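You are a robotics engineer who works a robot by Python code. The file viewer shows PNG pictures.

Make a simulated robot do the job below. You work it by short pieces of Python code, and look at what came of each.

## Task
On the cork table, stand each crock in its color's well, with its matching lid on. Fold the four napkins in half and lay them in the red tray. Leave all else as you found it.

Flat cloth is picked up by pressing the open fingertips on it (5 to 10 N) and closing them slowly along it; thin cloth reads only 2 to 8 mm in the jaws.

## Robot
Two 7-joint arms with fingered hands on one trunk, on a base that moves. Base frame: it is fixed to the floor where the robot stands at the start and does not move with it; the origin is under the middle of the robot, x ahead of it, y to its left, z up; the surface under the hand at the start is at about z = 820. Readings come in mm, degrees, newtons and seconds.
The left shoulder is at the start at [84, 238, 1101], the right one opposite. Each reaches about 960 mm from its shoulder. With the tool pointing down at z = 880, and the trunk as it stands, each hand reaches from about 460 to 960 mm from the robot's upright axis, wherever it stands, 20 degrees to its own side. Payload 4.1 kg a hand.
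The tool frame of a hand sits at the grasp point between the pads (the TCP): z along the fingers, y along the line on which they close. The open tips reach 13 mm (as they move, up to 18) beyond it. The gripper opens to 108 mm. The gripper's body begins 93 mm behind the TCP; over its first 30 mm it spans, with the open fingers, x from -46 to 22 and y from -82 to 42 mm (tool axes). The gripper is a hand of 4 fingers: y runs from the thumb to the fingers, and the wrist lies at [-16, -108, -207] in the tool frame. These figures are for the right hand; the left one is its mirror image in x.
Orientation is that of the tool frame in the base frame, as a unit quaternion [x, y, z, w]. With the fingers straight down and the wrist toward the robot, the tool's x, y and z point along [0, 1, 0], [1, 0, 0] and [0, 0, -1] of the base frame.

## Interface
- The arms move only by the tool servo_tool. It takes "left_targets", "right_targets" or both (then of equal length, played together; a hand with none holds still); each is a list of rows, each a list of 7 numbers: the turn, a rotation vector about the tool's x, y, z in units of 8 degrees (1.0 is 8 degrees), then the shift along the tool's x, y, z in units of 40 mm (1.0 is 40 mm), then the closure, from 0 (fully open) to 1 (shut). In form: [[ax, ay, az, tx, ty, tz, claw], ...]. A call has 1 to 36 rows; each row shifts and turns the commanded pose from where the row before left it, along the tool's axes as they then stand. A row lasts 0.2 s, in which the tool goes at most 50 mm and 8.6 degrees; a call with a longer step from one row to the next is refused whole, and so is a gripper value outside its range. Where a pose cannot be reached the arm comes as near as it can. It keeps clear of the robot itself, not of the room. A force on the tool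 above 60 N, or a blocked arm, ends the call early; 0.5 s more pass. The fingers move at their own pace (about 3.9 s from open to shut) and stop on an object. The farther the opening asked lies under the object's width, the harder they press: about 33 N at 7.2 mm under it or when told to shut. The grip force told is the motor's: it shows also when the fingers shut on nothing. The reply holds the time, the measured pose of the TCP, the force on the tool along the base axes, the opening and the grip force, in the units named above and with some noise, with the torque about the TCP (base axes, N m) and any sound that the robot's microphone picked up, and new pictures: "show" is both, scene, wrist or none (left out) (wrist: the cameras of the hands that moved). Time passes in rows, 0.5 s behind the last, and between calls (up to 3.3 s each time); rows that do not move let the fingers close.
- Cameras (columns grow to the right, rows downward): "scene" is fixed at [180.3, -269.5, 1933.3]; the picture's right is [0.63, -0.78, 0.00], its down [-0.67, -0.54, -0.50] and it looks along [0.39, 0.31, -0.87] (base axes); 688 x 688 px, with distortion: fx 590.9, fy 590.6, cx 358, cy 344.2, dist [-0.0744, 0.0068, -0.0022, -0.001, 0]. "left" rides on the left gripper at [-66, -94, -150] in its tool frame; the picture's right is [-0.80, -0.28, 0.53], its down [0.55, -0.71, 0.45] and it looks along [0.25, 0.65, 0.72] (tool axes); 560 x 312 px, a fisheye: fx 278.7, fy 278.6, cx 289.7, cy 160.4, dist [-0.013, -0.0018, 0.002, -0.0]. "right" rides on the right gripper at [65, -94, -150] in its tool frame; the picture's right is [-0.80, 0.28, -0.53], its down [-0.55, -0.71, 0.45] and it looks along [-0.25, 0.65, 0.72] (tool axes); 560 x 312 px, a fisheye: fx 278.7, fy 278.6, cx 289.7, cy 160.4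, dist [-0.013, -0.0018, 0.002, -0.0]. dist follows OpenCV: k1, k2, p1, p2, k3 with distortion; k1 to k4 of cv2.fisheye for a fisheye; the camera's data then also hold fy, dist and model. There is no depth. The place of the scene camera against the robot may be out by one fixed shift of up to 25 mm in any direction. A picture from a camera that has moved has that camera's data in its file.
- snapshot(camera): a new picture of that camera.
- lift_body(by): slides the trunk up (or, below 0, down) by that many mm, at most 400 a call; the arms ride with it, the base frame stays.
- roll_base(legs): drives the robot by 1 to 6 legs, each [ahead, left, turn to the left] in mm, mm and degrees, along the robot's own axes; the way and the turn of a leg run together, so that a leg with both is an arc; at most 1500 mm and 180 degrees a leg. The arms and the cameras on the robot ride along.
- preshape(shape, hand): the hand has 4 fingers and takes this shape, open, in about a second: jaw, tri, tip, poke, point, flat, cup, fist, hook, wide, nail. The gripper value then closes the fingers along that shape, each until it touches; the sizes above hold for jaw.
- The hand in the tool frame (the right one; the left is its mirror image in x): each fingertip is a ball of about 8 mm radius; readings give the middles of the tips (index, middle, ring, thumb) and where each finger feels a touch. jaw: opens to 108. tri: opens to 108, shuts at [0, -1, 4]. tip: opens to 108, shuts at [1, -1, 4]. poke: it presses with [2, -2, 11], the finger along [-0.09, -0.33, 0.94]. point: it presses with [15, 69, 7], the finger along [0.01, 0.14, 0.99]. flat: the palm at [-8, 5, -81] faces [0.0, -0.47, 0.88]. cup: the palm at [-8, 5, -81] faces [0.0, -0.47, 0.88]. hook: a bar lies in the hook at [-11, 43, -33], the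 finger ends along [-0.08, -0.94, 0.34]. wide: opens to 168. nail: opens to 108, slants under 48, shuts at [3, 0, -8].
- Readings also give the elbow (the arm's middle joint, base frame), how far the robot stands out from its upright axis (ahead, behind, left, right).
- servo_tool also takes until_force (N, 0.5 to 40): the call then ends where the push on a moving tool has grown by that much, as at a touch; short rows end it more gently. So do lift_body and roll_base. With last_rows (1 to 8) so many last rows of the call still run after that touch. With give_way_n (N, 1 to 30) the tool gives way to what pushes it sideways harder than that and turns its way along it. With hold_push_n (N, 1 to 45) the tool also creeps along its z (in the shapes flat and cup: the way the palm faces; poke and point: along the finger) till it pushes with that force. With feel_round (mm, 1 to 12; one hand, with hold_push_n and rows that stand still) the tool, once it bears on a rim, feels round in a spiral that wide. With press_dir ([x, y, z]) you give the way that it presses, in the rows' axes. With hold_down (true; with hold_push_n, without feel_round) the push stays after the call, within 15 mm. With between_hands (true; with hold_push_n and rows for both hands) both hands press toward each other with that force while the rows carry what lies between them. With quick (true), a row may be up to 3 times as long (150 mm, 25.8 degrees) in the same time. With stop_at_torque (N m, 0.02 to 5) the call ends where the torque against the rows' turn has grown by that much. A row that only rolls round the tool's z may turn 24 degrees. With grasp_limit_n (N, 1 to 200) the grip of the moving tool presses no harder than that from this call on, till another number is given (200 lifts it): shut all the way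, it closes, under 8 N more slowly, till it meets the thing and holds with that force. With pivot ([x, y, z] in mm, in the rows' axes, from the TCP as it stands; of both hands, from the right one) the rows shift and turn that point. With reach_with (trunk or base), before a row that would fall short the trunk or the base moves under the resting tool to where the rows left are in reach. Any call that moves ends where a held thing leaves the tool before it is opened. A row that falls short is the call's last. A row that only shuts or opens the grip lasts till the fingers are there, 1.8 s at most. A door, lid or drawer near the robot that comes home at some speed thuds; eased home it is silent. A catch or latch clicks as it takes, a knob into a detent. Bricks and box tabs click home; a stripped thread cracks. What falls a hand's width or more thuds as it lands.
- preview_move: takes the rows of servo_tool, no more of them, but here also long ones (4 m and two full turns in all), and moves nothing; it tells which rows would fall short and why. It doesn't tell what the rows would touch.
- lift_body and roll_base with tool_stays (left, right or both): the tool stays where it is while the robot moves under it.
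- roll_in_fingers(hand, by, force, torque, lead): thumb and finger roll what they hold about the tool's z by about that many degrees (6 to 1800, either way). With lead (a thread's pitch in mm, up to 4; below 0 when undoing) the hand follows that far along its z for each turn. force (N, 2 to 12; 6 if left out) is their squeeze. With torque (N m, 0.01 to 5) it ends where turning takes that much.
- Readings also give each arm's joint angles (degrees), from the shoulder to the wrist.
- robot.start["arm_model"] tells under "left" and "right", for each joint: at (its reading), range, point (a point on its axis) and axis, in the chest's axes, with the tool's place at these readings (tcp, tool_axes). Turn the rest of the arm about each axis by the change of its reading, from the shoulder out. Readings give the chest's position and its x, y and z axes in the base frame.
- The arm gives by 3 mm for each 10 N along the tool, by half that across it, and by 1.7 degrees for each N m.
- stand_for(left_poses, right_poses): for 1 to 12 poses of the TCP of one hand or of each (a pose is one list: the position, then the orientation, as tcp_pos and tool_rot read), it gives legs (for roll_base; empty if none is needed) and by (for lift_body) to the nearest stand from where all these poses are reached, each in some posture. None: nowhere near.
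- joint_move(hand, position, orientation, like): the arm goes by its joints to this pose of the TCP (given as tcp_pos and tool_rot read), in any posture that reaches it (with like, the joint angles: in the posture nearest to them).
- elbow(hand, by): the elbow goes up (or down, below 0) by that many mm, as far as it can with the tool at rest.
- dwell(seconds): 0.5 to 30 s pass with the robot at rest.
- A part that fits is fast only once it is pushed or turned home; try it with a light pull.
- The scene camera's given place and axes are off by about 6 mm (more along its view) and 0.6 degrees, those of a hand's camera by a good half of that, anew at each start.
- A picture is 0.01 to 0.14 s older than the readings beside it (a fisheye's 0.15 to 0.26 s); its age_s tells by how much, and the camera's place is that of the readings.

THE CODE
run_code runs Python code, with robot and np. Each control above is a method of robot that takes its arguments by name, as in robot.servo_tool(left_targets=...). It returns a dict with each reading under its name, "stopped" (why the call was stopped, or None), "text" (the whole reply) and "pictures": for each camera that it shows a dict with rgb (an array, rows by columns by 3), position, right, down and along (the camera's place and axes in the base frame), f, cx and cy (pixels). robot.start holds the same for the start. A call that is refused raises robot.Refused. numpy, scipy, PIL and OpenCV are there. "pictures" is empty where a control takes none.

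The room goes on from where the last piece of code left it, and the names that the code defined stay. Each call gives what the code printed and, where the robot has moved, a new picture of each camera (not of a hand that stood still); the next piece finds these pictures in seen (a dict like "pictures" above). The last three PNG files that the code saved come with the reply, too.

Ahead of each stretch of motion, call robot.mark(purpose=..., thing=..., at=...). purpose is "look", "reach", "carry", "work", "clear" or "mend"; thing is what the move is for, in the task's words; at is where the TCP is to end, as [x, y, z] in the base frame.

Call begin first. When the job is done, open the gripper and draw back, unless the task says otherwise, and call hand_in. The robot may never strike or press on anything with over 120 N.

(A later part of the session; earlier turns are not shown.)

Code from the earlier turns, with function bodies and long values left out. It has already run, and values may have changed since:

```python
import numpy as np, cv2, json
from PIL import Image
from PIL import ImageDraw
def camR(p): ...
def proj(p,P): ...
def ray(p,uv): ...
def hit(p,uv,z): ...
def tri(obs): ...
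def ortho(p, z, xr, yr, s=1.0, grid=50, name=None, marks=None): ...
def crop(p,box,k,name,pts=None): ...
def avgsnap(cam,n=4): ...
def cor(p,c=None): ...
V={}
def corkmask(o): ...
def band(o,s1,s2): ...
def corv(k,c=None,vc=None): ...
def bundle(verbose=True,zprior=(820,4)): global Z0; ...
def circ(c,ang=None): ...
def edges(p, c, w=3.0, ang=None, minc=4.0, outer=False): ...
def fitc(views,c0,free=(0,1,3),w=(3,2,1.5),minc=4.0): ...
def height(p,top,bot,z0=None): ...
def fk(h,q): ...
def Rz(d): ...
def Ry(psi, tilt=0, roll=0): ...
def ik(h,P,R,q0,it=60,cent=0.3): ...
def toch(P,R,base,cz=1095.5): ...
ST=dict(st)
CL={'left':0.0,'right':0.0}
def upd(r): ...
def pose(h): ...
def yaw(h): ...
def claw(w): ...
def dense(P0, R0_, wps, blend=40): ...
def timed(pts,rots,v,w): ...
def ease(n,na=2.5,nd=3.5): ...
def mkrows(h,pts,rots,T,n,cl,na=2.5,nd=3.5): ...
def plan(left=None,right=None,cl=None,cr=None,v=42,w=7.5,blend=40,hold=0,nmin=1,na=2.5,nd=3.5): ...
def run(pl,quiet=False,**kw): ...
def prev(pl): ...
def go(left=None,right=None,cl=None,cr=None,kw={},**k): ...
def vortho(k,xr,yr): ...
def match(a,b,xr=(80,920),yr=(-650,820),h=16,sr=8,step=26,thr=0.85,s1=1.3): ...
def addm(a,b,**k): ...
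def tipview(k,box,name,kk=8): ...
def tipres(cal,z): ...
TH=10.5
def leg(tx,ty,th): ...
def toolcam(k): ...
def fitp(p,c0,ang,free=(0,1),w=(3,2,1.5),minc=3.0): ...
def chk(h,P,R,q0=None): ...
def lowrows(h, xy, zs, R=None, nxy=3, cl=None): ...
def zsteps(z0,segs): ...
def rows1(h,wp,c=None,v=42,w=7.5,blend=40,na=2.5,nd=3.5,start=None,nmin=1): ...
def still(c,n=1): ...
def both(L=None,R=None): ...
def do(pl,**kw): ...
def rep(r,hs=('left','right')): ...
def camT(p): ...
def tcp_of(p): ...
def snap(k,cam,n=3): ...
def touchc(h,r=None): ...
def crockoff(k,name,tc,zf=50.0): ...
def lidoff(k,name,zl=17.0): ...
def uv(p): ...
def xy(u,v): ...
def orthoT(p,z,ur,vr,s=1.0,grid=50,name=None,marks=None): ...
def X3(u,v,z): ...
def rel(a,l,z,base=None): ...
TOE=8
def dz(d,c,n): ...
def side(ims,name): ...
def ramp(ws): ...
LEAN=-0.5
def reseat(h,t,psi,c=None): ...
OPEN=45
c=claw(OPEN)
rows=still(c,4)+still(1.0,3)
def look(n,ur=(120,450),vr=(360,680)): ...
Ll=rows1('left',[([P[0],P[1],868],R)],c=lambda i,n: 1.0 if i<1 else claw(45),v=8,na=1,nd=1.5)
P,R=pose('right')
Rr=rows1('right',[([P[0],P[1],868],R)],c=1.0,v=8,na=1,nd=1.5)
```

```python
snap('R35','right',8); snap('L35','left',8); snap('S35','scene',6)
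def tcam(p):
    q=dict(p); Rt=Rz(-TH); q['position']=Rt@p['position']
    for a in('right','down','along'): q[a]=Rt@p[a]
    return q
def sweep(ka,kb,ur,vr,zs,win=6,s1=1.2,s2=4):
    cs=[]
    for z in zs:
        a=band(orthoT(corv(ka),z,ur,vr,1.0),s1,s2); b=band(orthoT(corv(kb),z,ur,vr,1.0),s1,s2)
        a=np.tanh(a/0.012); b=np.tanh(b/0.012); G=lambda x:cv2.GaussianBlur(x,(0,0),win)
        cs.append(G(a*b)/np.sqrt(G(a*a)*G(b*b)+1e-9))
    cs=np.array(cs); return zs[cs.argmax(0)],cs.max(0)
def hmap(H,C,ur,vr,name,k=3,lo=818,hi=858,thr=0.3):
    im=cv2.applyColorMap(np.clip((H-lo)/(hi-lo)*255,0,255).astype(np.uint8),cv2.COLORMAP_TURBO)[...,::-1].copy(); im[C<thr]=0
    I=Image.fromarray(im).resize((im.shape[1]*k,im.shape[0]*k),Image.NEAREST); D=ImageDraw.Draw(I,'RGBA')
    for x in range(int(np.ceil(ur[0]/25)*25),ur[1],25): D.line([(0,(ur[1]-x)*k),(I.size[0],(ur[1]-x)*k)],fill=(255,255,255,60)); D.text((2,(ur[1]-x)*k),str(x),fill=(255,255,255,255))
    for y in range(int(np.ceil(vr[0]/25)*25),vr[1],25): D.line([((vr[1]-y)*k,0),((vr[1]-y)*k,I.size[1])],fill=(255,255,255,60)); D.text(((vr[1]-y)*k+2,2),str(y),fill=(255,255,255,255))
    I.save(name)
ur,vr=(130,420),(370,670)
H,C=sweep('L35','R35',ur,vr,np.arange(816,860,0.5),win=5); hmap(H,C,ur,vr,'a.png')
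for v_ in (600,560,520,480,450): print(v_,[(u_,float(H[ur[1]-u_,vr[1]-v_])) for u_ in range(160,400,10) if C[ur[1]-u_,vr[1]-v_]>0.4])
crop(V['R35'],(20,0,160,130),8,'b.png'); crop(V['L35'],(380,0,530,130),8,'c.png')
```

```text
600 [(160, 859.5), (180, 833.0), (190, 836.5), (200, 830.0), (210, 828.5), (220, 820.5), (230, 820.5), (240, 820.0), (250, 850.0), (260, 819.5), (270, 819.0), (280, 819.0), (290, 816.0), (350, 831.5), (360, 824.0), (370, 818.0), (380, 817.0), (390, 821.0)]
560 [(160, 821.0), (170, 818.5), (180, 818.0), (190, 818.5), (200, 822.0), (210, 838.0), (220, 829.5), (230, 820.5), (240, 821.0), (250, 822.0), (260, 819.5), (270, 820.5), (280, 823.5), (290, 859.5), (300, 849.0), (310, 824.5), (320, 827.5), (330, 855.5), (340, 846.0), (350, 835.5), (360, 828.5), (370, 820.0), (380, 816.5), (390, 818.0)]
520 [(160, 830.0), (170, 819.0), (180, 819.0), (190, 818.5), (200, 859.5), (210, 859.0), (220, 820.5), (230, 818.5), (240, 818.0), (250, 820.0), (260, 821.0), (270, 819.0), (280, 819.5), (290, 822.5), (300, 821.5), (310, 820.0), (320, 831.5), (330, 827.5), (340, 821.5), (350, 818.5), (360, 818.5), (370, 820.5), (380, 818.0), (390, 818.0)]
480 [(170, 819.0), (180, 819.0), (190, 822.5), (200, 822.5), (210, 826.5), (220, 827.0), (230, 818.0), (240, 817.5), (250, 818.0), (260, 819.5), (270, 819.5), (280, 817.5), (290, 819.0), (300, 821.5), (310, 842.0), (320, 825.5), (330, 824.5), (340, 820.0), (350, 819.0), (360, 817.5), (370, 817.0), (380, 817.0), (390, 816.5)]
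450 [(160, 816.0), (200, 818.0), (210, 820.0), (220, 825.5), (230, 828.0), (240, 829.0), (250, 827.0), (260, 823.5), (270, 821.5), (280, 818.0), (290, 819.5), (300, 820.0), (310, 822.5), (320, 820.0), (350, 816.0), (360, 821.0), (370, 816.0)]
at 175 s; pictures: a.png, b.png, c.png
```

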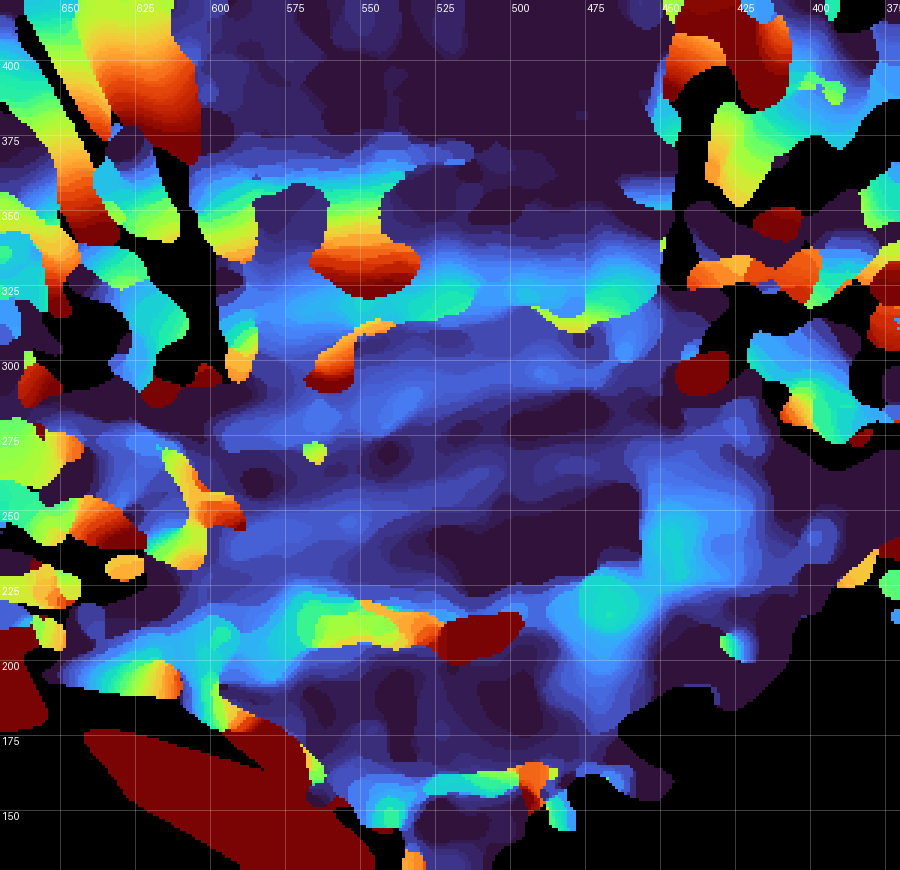

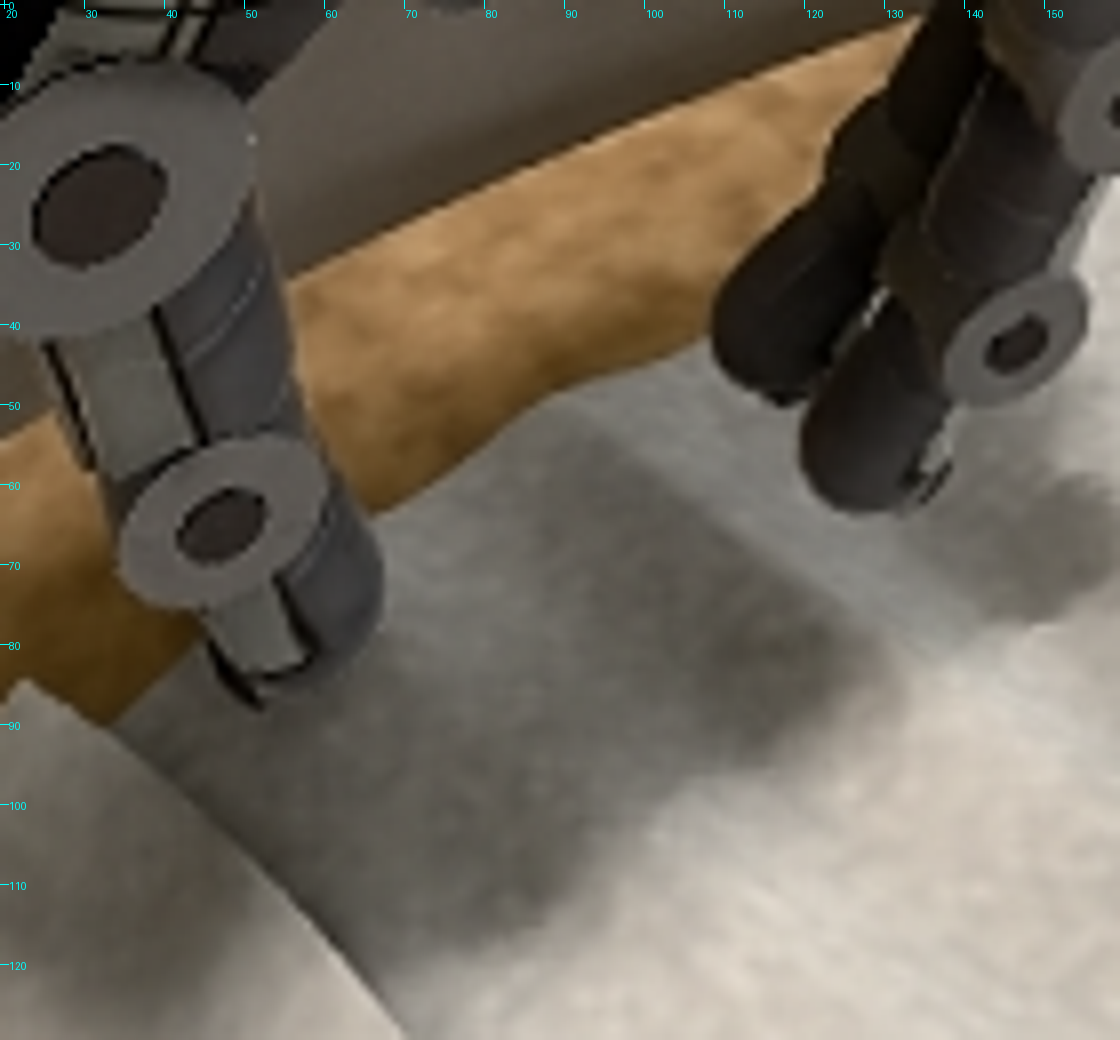

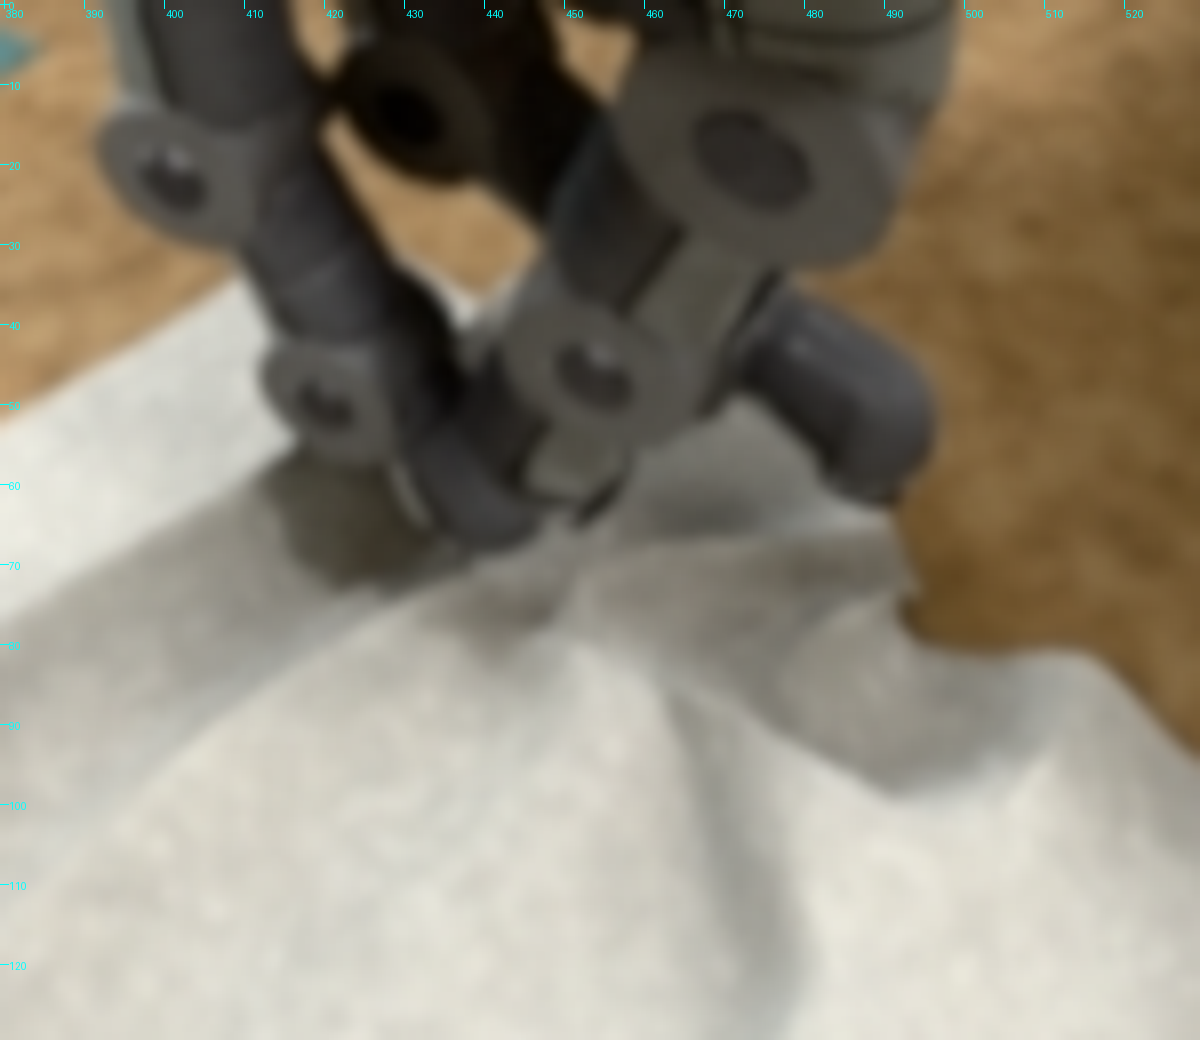

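```python
robot.mark(purpose='mend',thing='white napkin: smooth it flat',at=list(map(float,X3(285,435,845))))
LE=-10
Ll=rows1('left',[(X3(262,604,878),None),(X3(286,604,880),Ry(TH-6,LE))],c=claw(70),v=12,w=3,blend=12,na=1,nd=2)
Rr=rows1('right',[(X3(268,429,878),None),(X3(283,428,880),Ry(TH+6,LE))],c=claw(70),v=12,w=3,blend=12,na=1,nd=2,nmin=len(Ll))
r=run(both(Ll,Rr))
r=upd(robot.preshape(shape='tip',hand='left')); r=upd(robot.preshape(shape='tip',hand='right')); CL['left']=CL['right']=0.0; rep(r)
look(36)
```

```text
t 176.5 stopped: None
  left [171.3 645.7 880.7] yaw 4.5 z [-0.174 -0.018 -0.985] F [-2.3, 0.7, 1.9] w 71.8 g 0.0 
     q [45.1, 59.7, -59.4, 118.9, 44.1, -72.7, 62.5] elb [-172.0, 868.0, 1112.0] 
     tips [[-9.1, 43.0, 4.8], [9.3, 43.6, 4.0], [27.4, -7.4, -59.9], [4.2, -42.6, 2.8]] touch None mean None
  right [200.4 472.7 880.7] yaw 16.6 z [-0.169 -0.053 -0.984] F [-0.7, -1.3, 0.0] w 71.1 g 0.0 
     q [75.6, 25.1, -74.3, 85.8, -126.9, 76.7, -106.7] elb [138.0, 107.0, 1166.0] 
     tips [[9.6, 42.9, 3.7], [-9.5, 43.7, 3.3], [-26.6, -7.7, -60.1], [-5.5, -43.1, 3.1]] touch None mean None
t 178.3 stopped: None
  left [171.3 645.9 880.2] yaw 4.5 z [-0.173 -0.017 -0.985] F [-2.2, 1.0, 2.0] w 103.5 g 0.3 
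     q [45.0, 59.7, -59.4, 118.8, 44.0, -72.6, 62.6] elb [-173.0, 868.0, 1112.0] 
     tips [[-0.3, 61.2, 3.1], [10.2, -4.2, -50.8], [27.4, -7.4, -59.9], [6.4, -61.4, 2.0]] touch None mean None
  right [200.5 472.6 880.4] yaw 16.6 z [-0.168 -0.052 -0.985] F [-0.6, -1.2, 0.0] w 100.3 g 0.0 
     q [75.5, 25.1, -74.3, 85.8, -127.0, 76.7, -106.6] elb [137.0, 107.0, 1166.0] 
     tips [[0.8, 60.4, 3.8], [-9.9, -4.4, -44.8], [-26.6, -7.7, -60.1], [-6.8, -60.7, 1.5]] touch None mean None
at 179 s; pictures: scene, right, left, a.png, b.png, c.png
```

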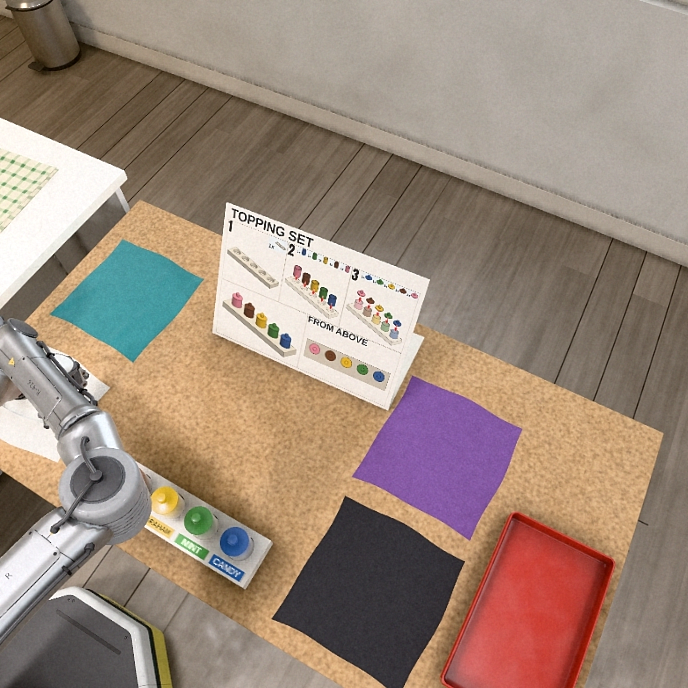

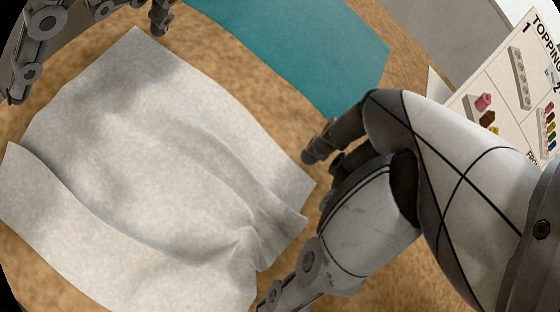

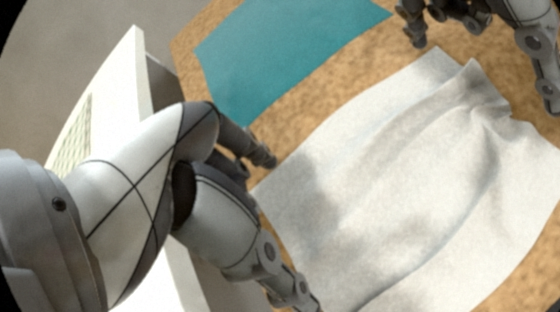

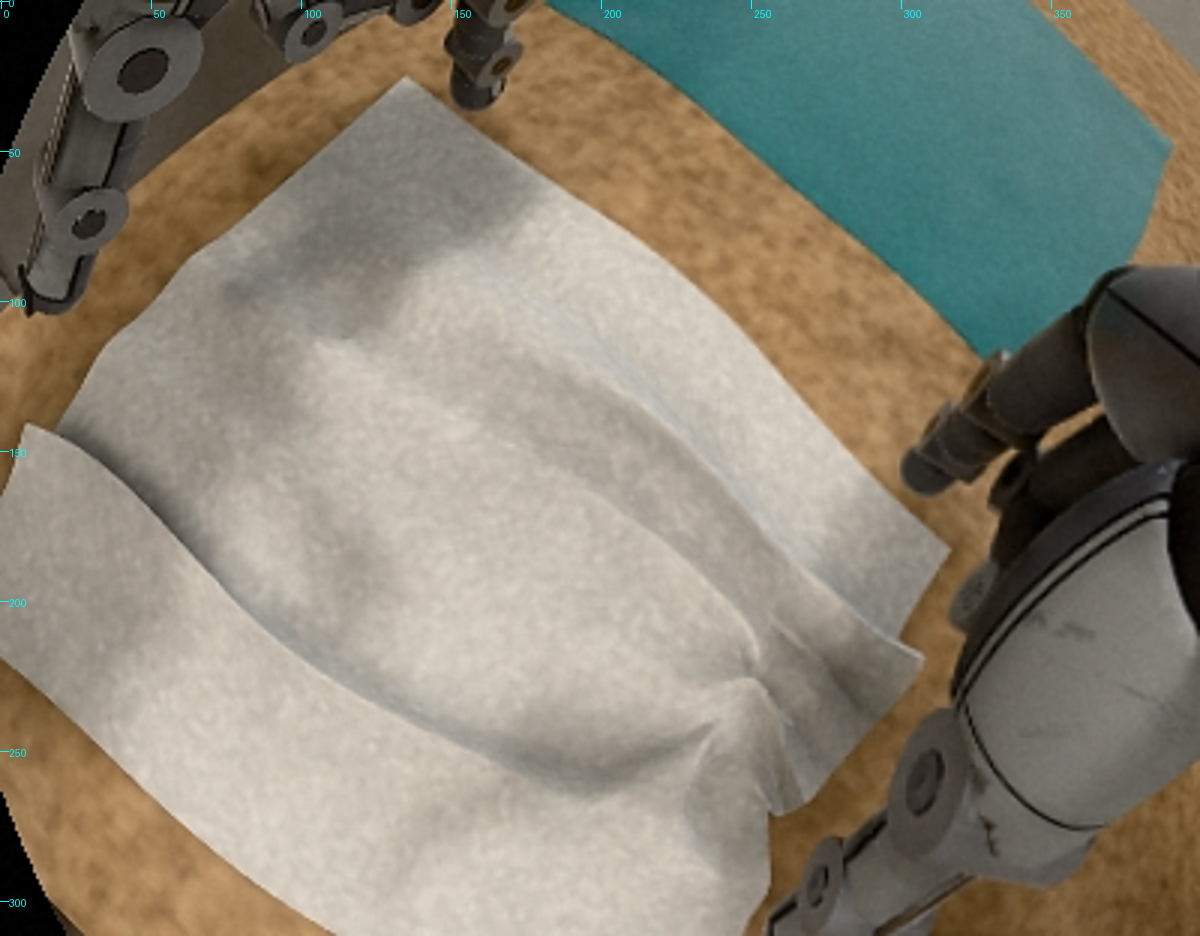

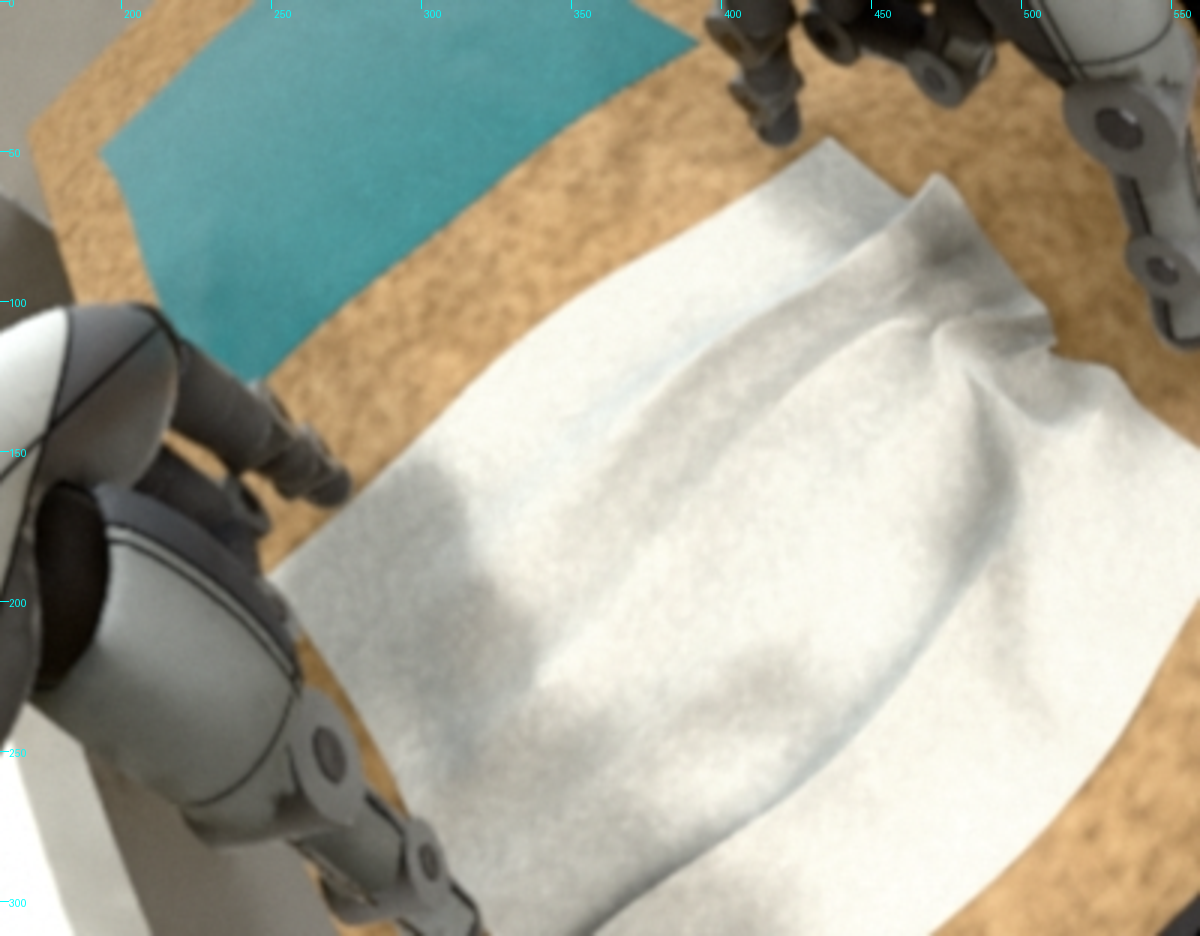

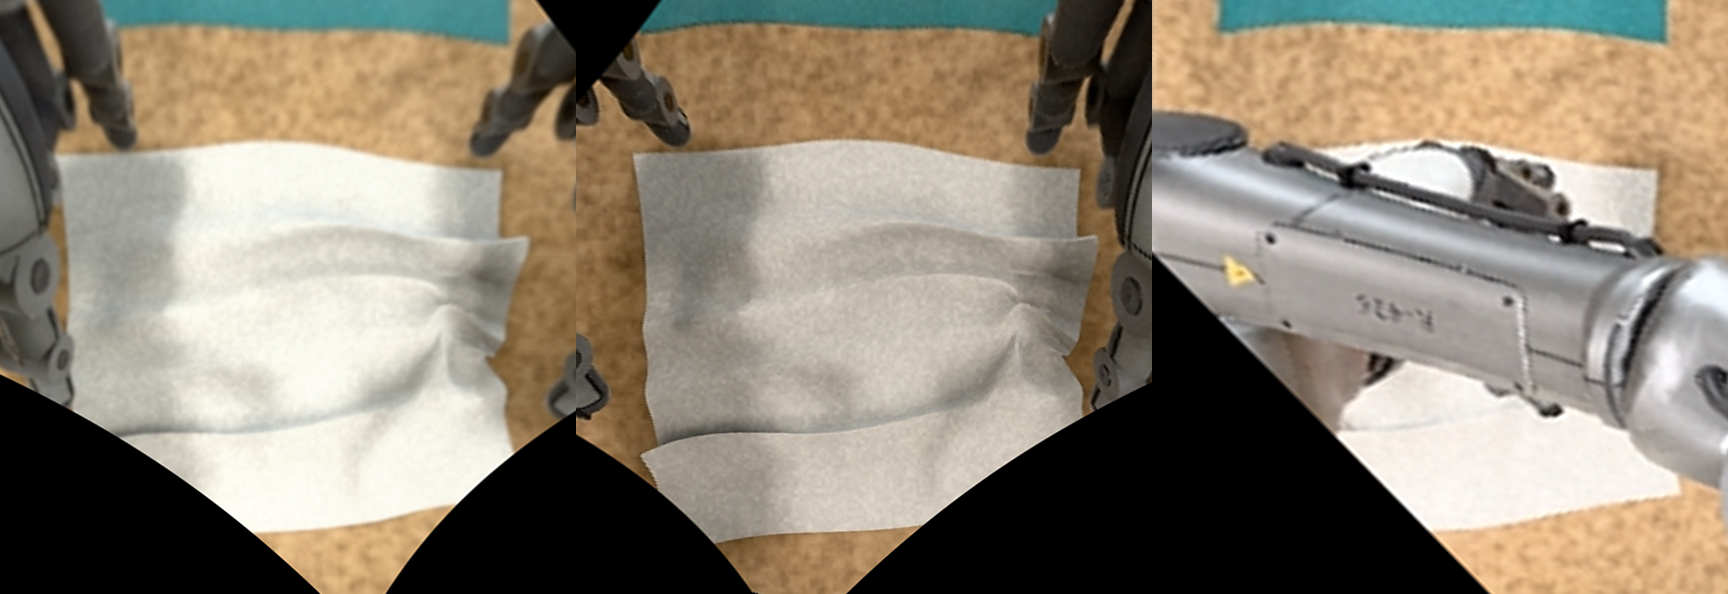

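```python
def tipto(h,i,u,v,z,R):
    # TCP so that fingertip i (its middle) is at table (u,v) and height z
    return X3(u,v,z)-R@np.array(ST[h+'_fingertips'][i])
def tippos(h,i):
    P,R=pose(h); C=P+R@np.array(ST[h+'_fingertips'][i]); return np.r_[uv(C),C[2]].round(1)
RL,RR=Ry(TH-6,LE),Ry(TH+6,LE)
Ll=rows1('left',[(tipto('left',0,348,606,833,RL),RL)],v=12,na=1,nd=2.5); Rr=rows1('right',[(tipto('right',0,344,430,833,RR),RR)],v=12,na=1,nd=2.5)
r=run(both(Ll,Rr)); print(tippos('left',0),tippos('right',0),tippos('left',3),tippos('right',3))
def shiftrows(h,d,n,c=None):
    R=pose(h)[1]; s=R.T@np.array(d)/40/n; return [[0.,0.,0.,*map(float,s),CL[h] if c is None else c] for _ in range(n)]
Ll=still(0,4)+shiftrows('left',X3(42,0,0),14); Rr=still(0,4)+shiftrows('right',X3(56,-4,0),14)
r=run(both(Ll,Rr),hold_push_n=4); print(tippos('left',0),tippos('right',0))
look(37,ur=(120,450))
```

```text
t 182.5 stopped: None
  left [172.1 654.9 846.2] yaw 4.6 z [-0.175 -0.007 -0.985] F [-0.2, 0.5, 2.2] w 103.5 g 0.2 
     q [42.5, 58.3, -60.7, 115.5, 40.6, -69.7, 61.4] elb [-178.0, 864.0, 1095.0] 
     tips [[-0.3, 61.2, 3.1], [10.2, -4.2, -50.8], [27.4, -7.4, -59.9], [6.4, -61.4, 2.0]] touch None mean None
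  right [203.4 468.  846.6] yaw 16.2 z [-0.163 -0.047 -0.986] F [0.3, 0.4, -1.7] w 100.1 g 0.1 
     q [73.2, 24.4, -76.1, 84.2, -129.7, 74.0, -105.9] elb [133.0, 106.0, 1148.0] 
     tips [[0.5, 61.1, 3.0], [-9.3, -4.1, -50.8], [-26.6, -7.7, -60.1], [-6.8, -60.7, 1.5]] touch None mean None
[347.9 606.1 832.5] [344.6 429.6 833.3] [228.7 625.2 855. ] [226.2 410.3 855.4]
t 186.7 stopped: None
  left [210.6 661.4 841.5] yaw 4.5 z [-0.165 -0.008 -0.986] F [-3.3, 1.5, 5.8] w 99.0 g 0.0 
     q [45.1, 54.8, -60.7, 107.3, 42.4, -67.3, 57.4] elb [-155.0, 849.0, 1091.0] 
     tips [[-0.5, 49.7, 6.2], [10.2, -4.2, -50.8], [27.4, -7.4, -59.9], [6.4, -61.4, 2.0]] touch [[-3.9, 55.4, 11.7], None, None, None] mean None
  right [256.3 474.6 840.8] yaw 16.4 z [-0.152 -0.043 -0.987] F [-5.1, -1.6, 6.4] w 103.5 g 0.0 
     q [73.6, 22.5, -75.6, 72.5, -127.5, 68.0, -114.3] elb [132.0, 119.0, 1148.0] 
     tips [[-0.4, 60.3, 3.9], [-9.3, -4.1, -50.8], [-26.6, -7.7, -60.1], [-6.8, -60.7, 1.5]] touch None mean None
[375.3 606.5 827.2] [397.2 425.6 827.4]
at 188 s; pictures: scene, right, left, a.png, b.png, c.png
```

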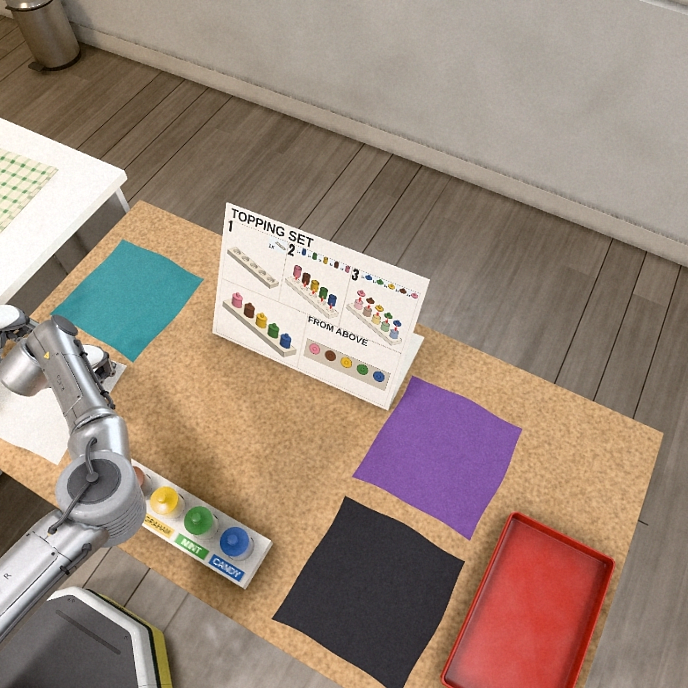

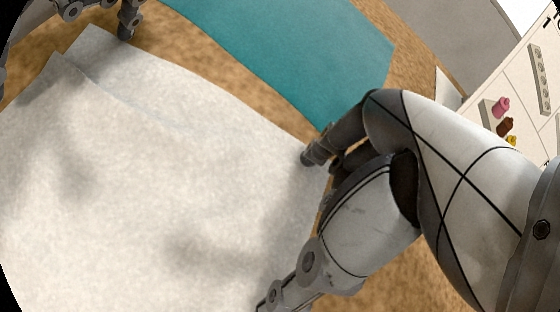

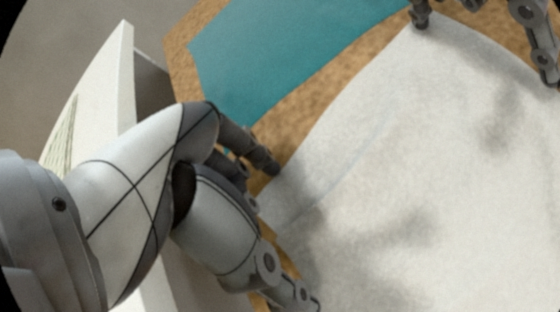

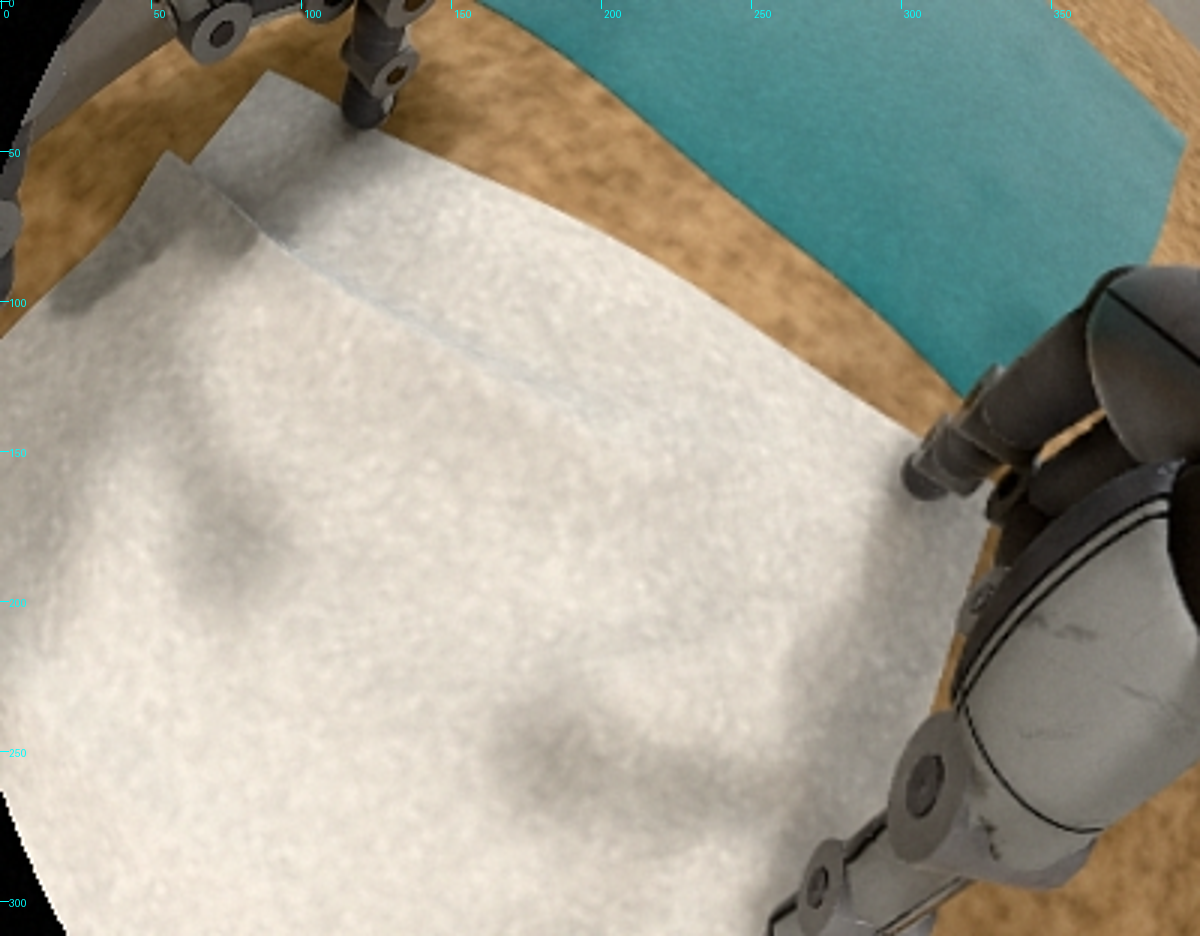

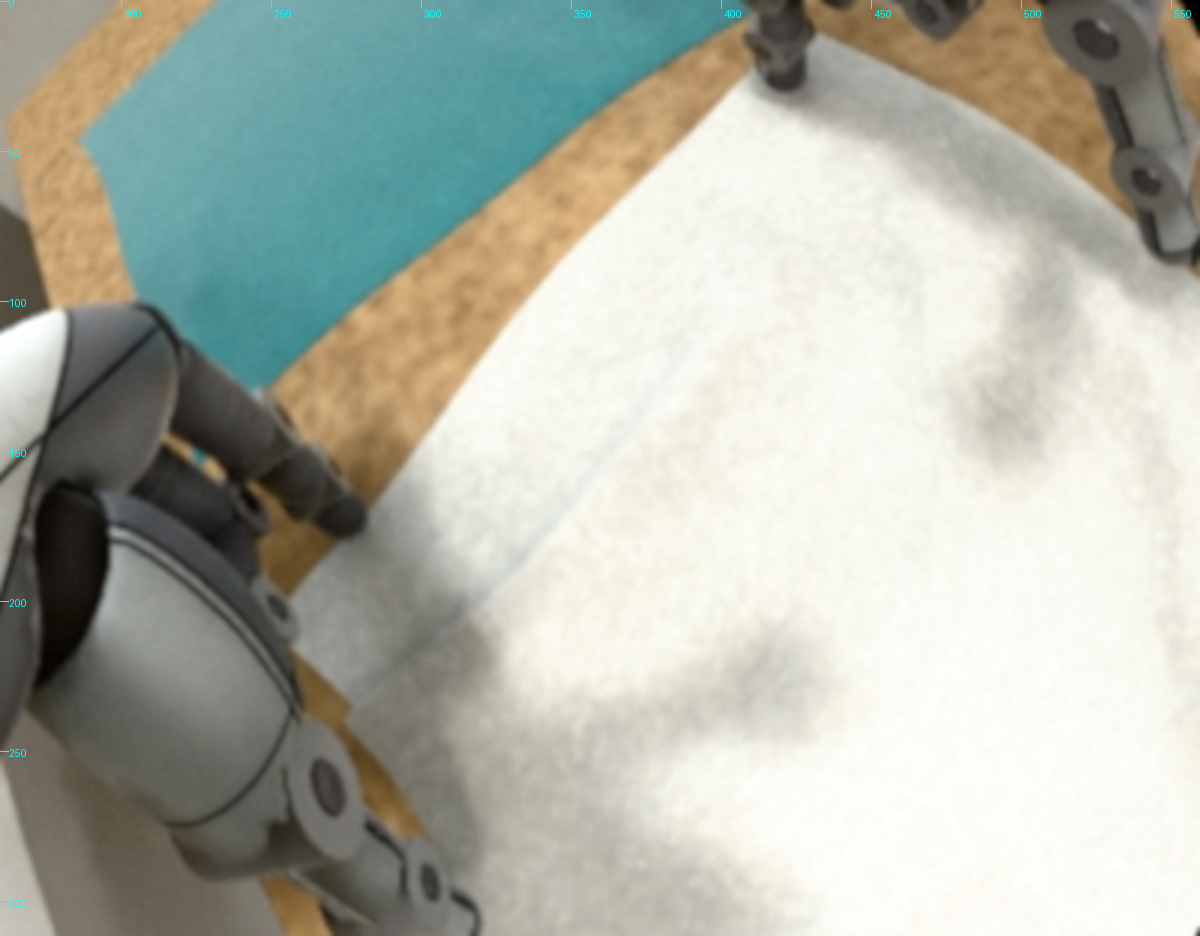

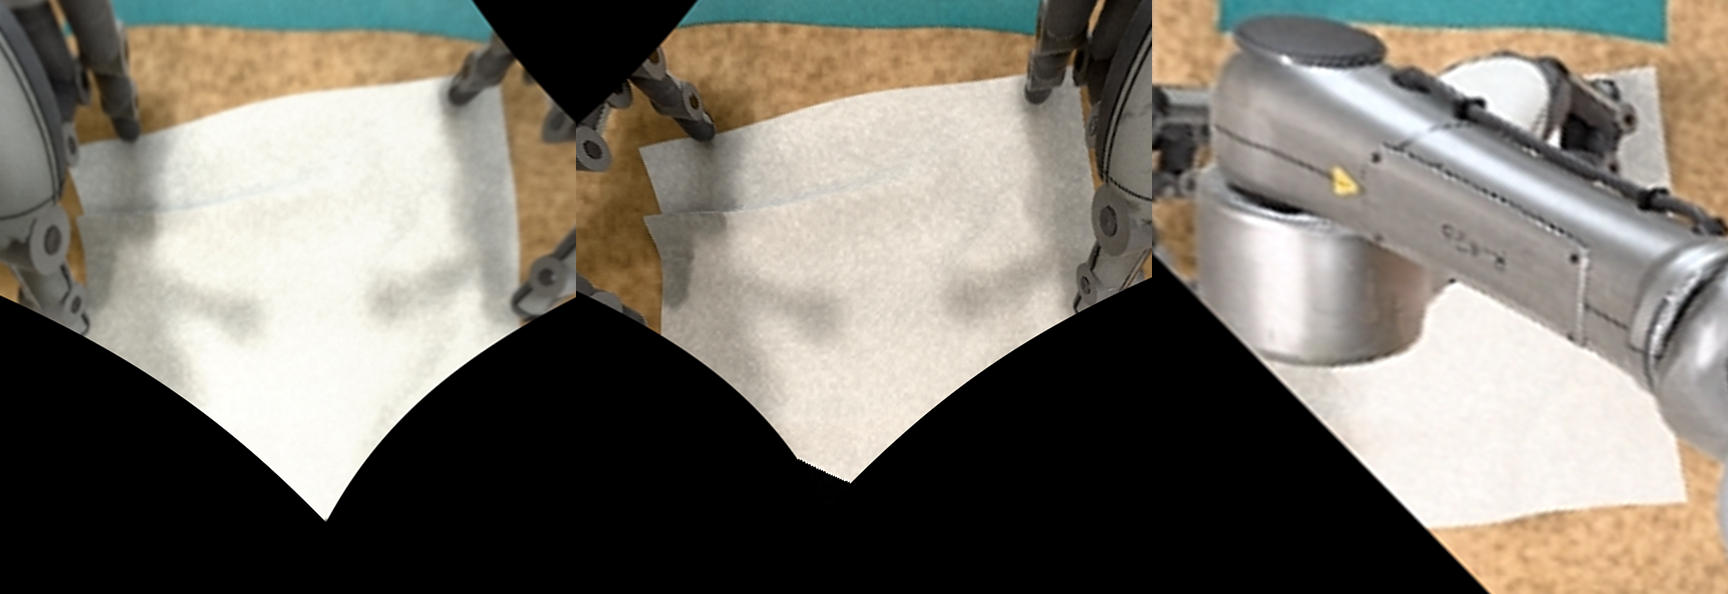

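```python
robot.mark(purpose='reach',thing='white napkin',at=list(map(float,X3(287,428,850))))
OPEN=46
P,R=pose('left'); Ll=rows1('left',[([P[0]-2,P[1],864],R),(X3(264,604,856),Ry(TH-2,-1.6))],c=lambda i,n: 0.0 if i<2 else claw(OPEN),v=12,w=2.5,blend=10,na=1,nd=2,nmin=9)
P,R=pose('right'); Rr=rows1('right',[([P[0]-2,P[1],864],R),(X3(287,428,856),Ry(TH+14,-1.6))],c=lambda i,n: 0.0 if i<2 else claw(OPEN),v=12,w=2.5,blend=10,na=1,nd=2,nmin=len(Ll))
r=run(both(Ll+still(claw(OPEN)),Rr+still(claw(OPEN))))
look(38)
```

```text
t 190.4 stopped: None
  left [150.4 642.6 853.5] yaw 8.6 z [-0.038 -0.01  -0.999] F [1.3, 0.8, 2.4] w 47.1 g 0.0 
     q [35.4, 58.8, -58.6, 123.1, 26.3, -71.7, 70.8] elb [-211.0, 868.0, 1073.0] 
     tips [[0.2, 29.3, 3.8], [10.2, -4.2, -50.8], [27.4, -7.4, -59.9], [3.3, -31.3, 3.8]] touch None mean None
  right [205.4 471.9 853.2] yaw 24.3 z [-0.039 -0.013 -0.999] F [0.2, 0.6, -0.3] w 45.0 g 0.0 
     q [73.9, 26.8, -78.5, 90.3, -136.0, 68.8, -106.2] elb [136.0, 92.0, 1157.0] 
     tips [[0.5, 29.8, 4.2], [-9.1, -4.7, -51.1], [-26.6, -7.7, -60.1], [-2.6, -31.1, 3.0]] touch None mean None
settled by [0.  0.4 0.2]
at 190 s; pictures: scene, right, left, a.png, b.png, c.png
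```

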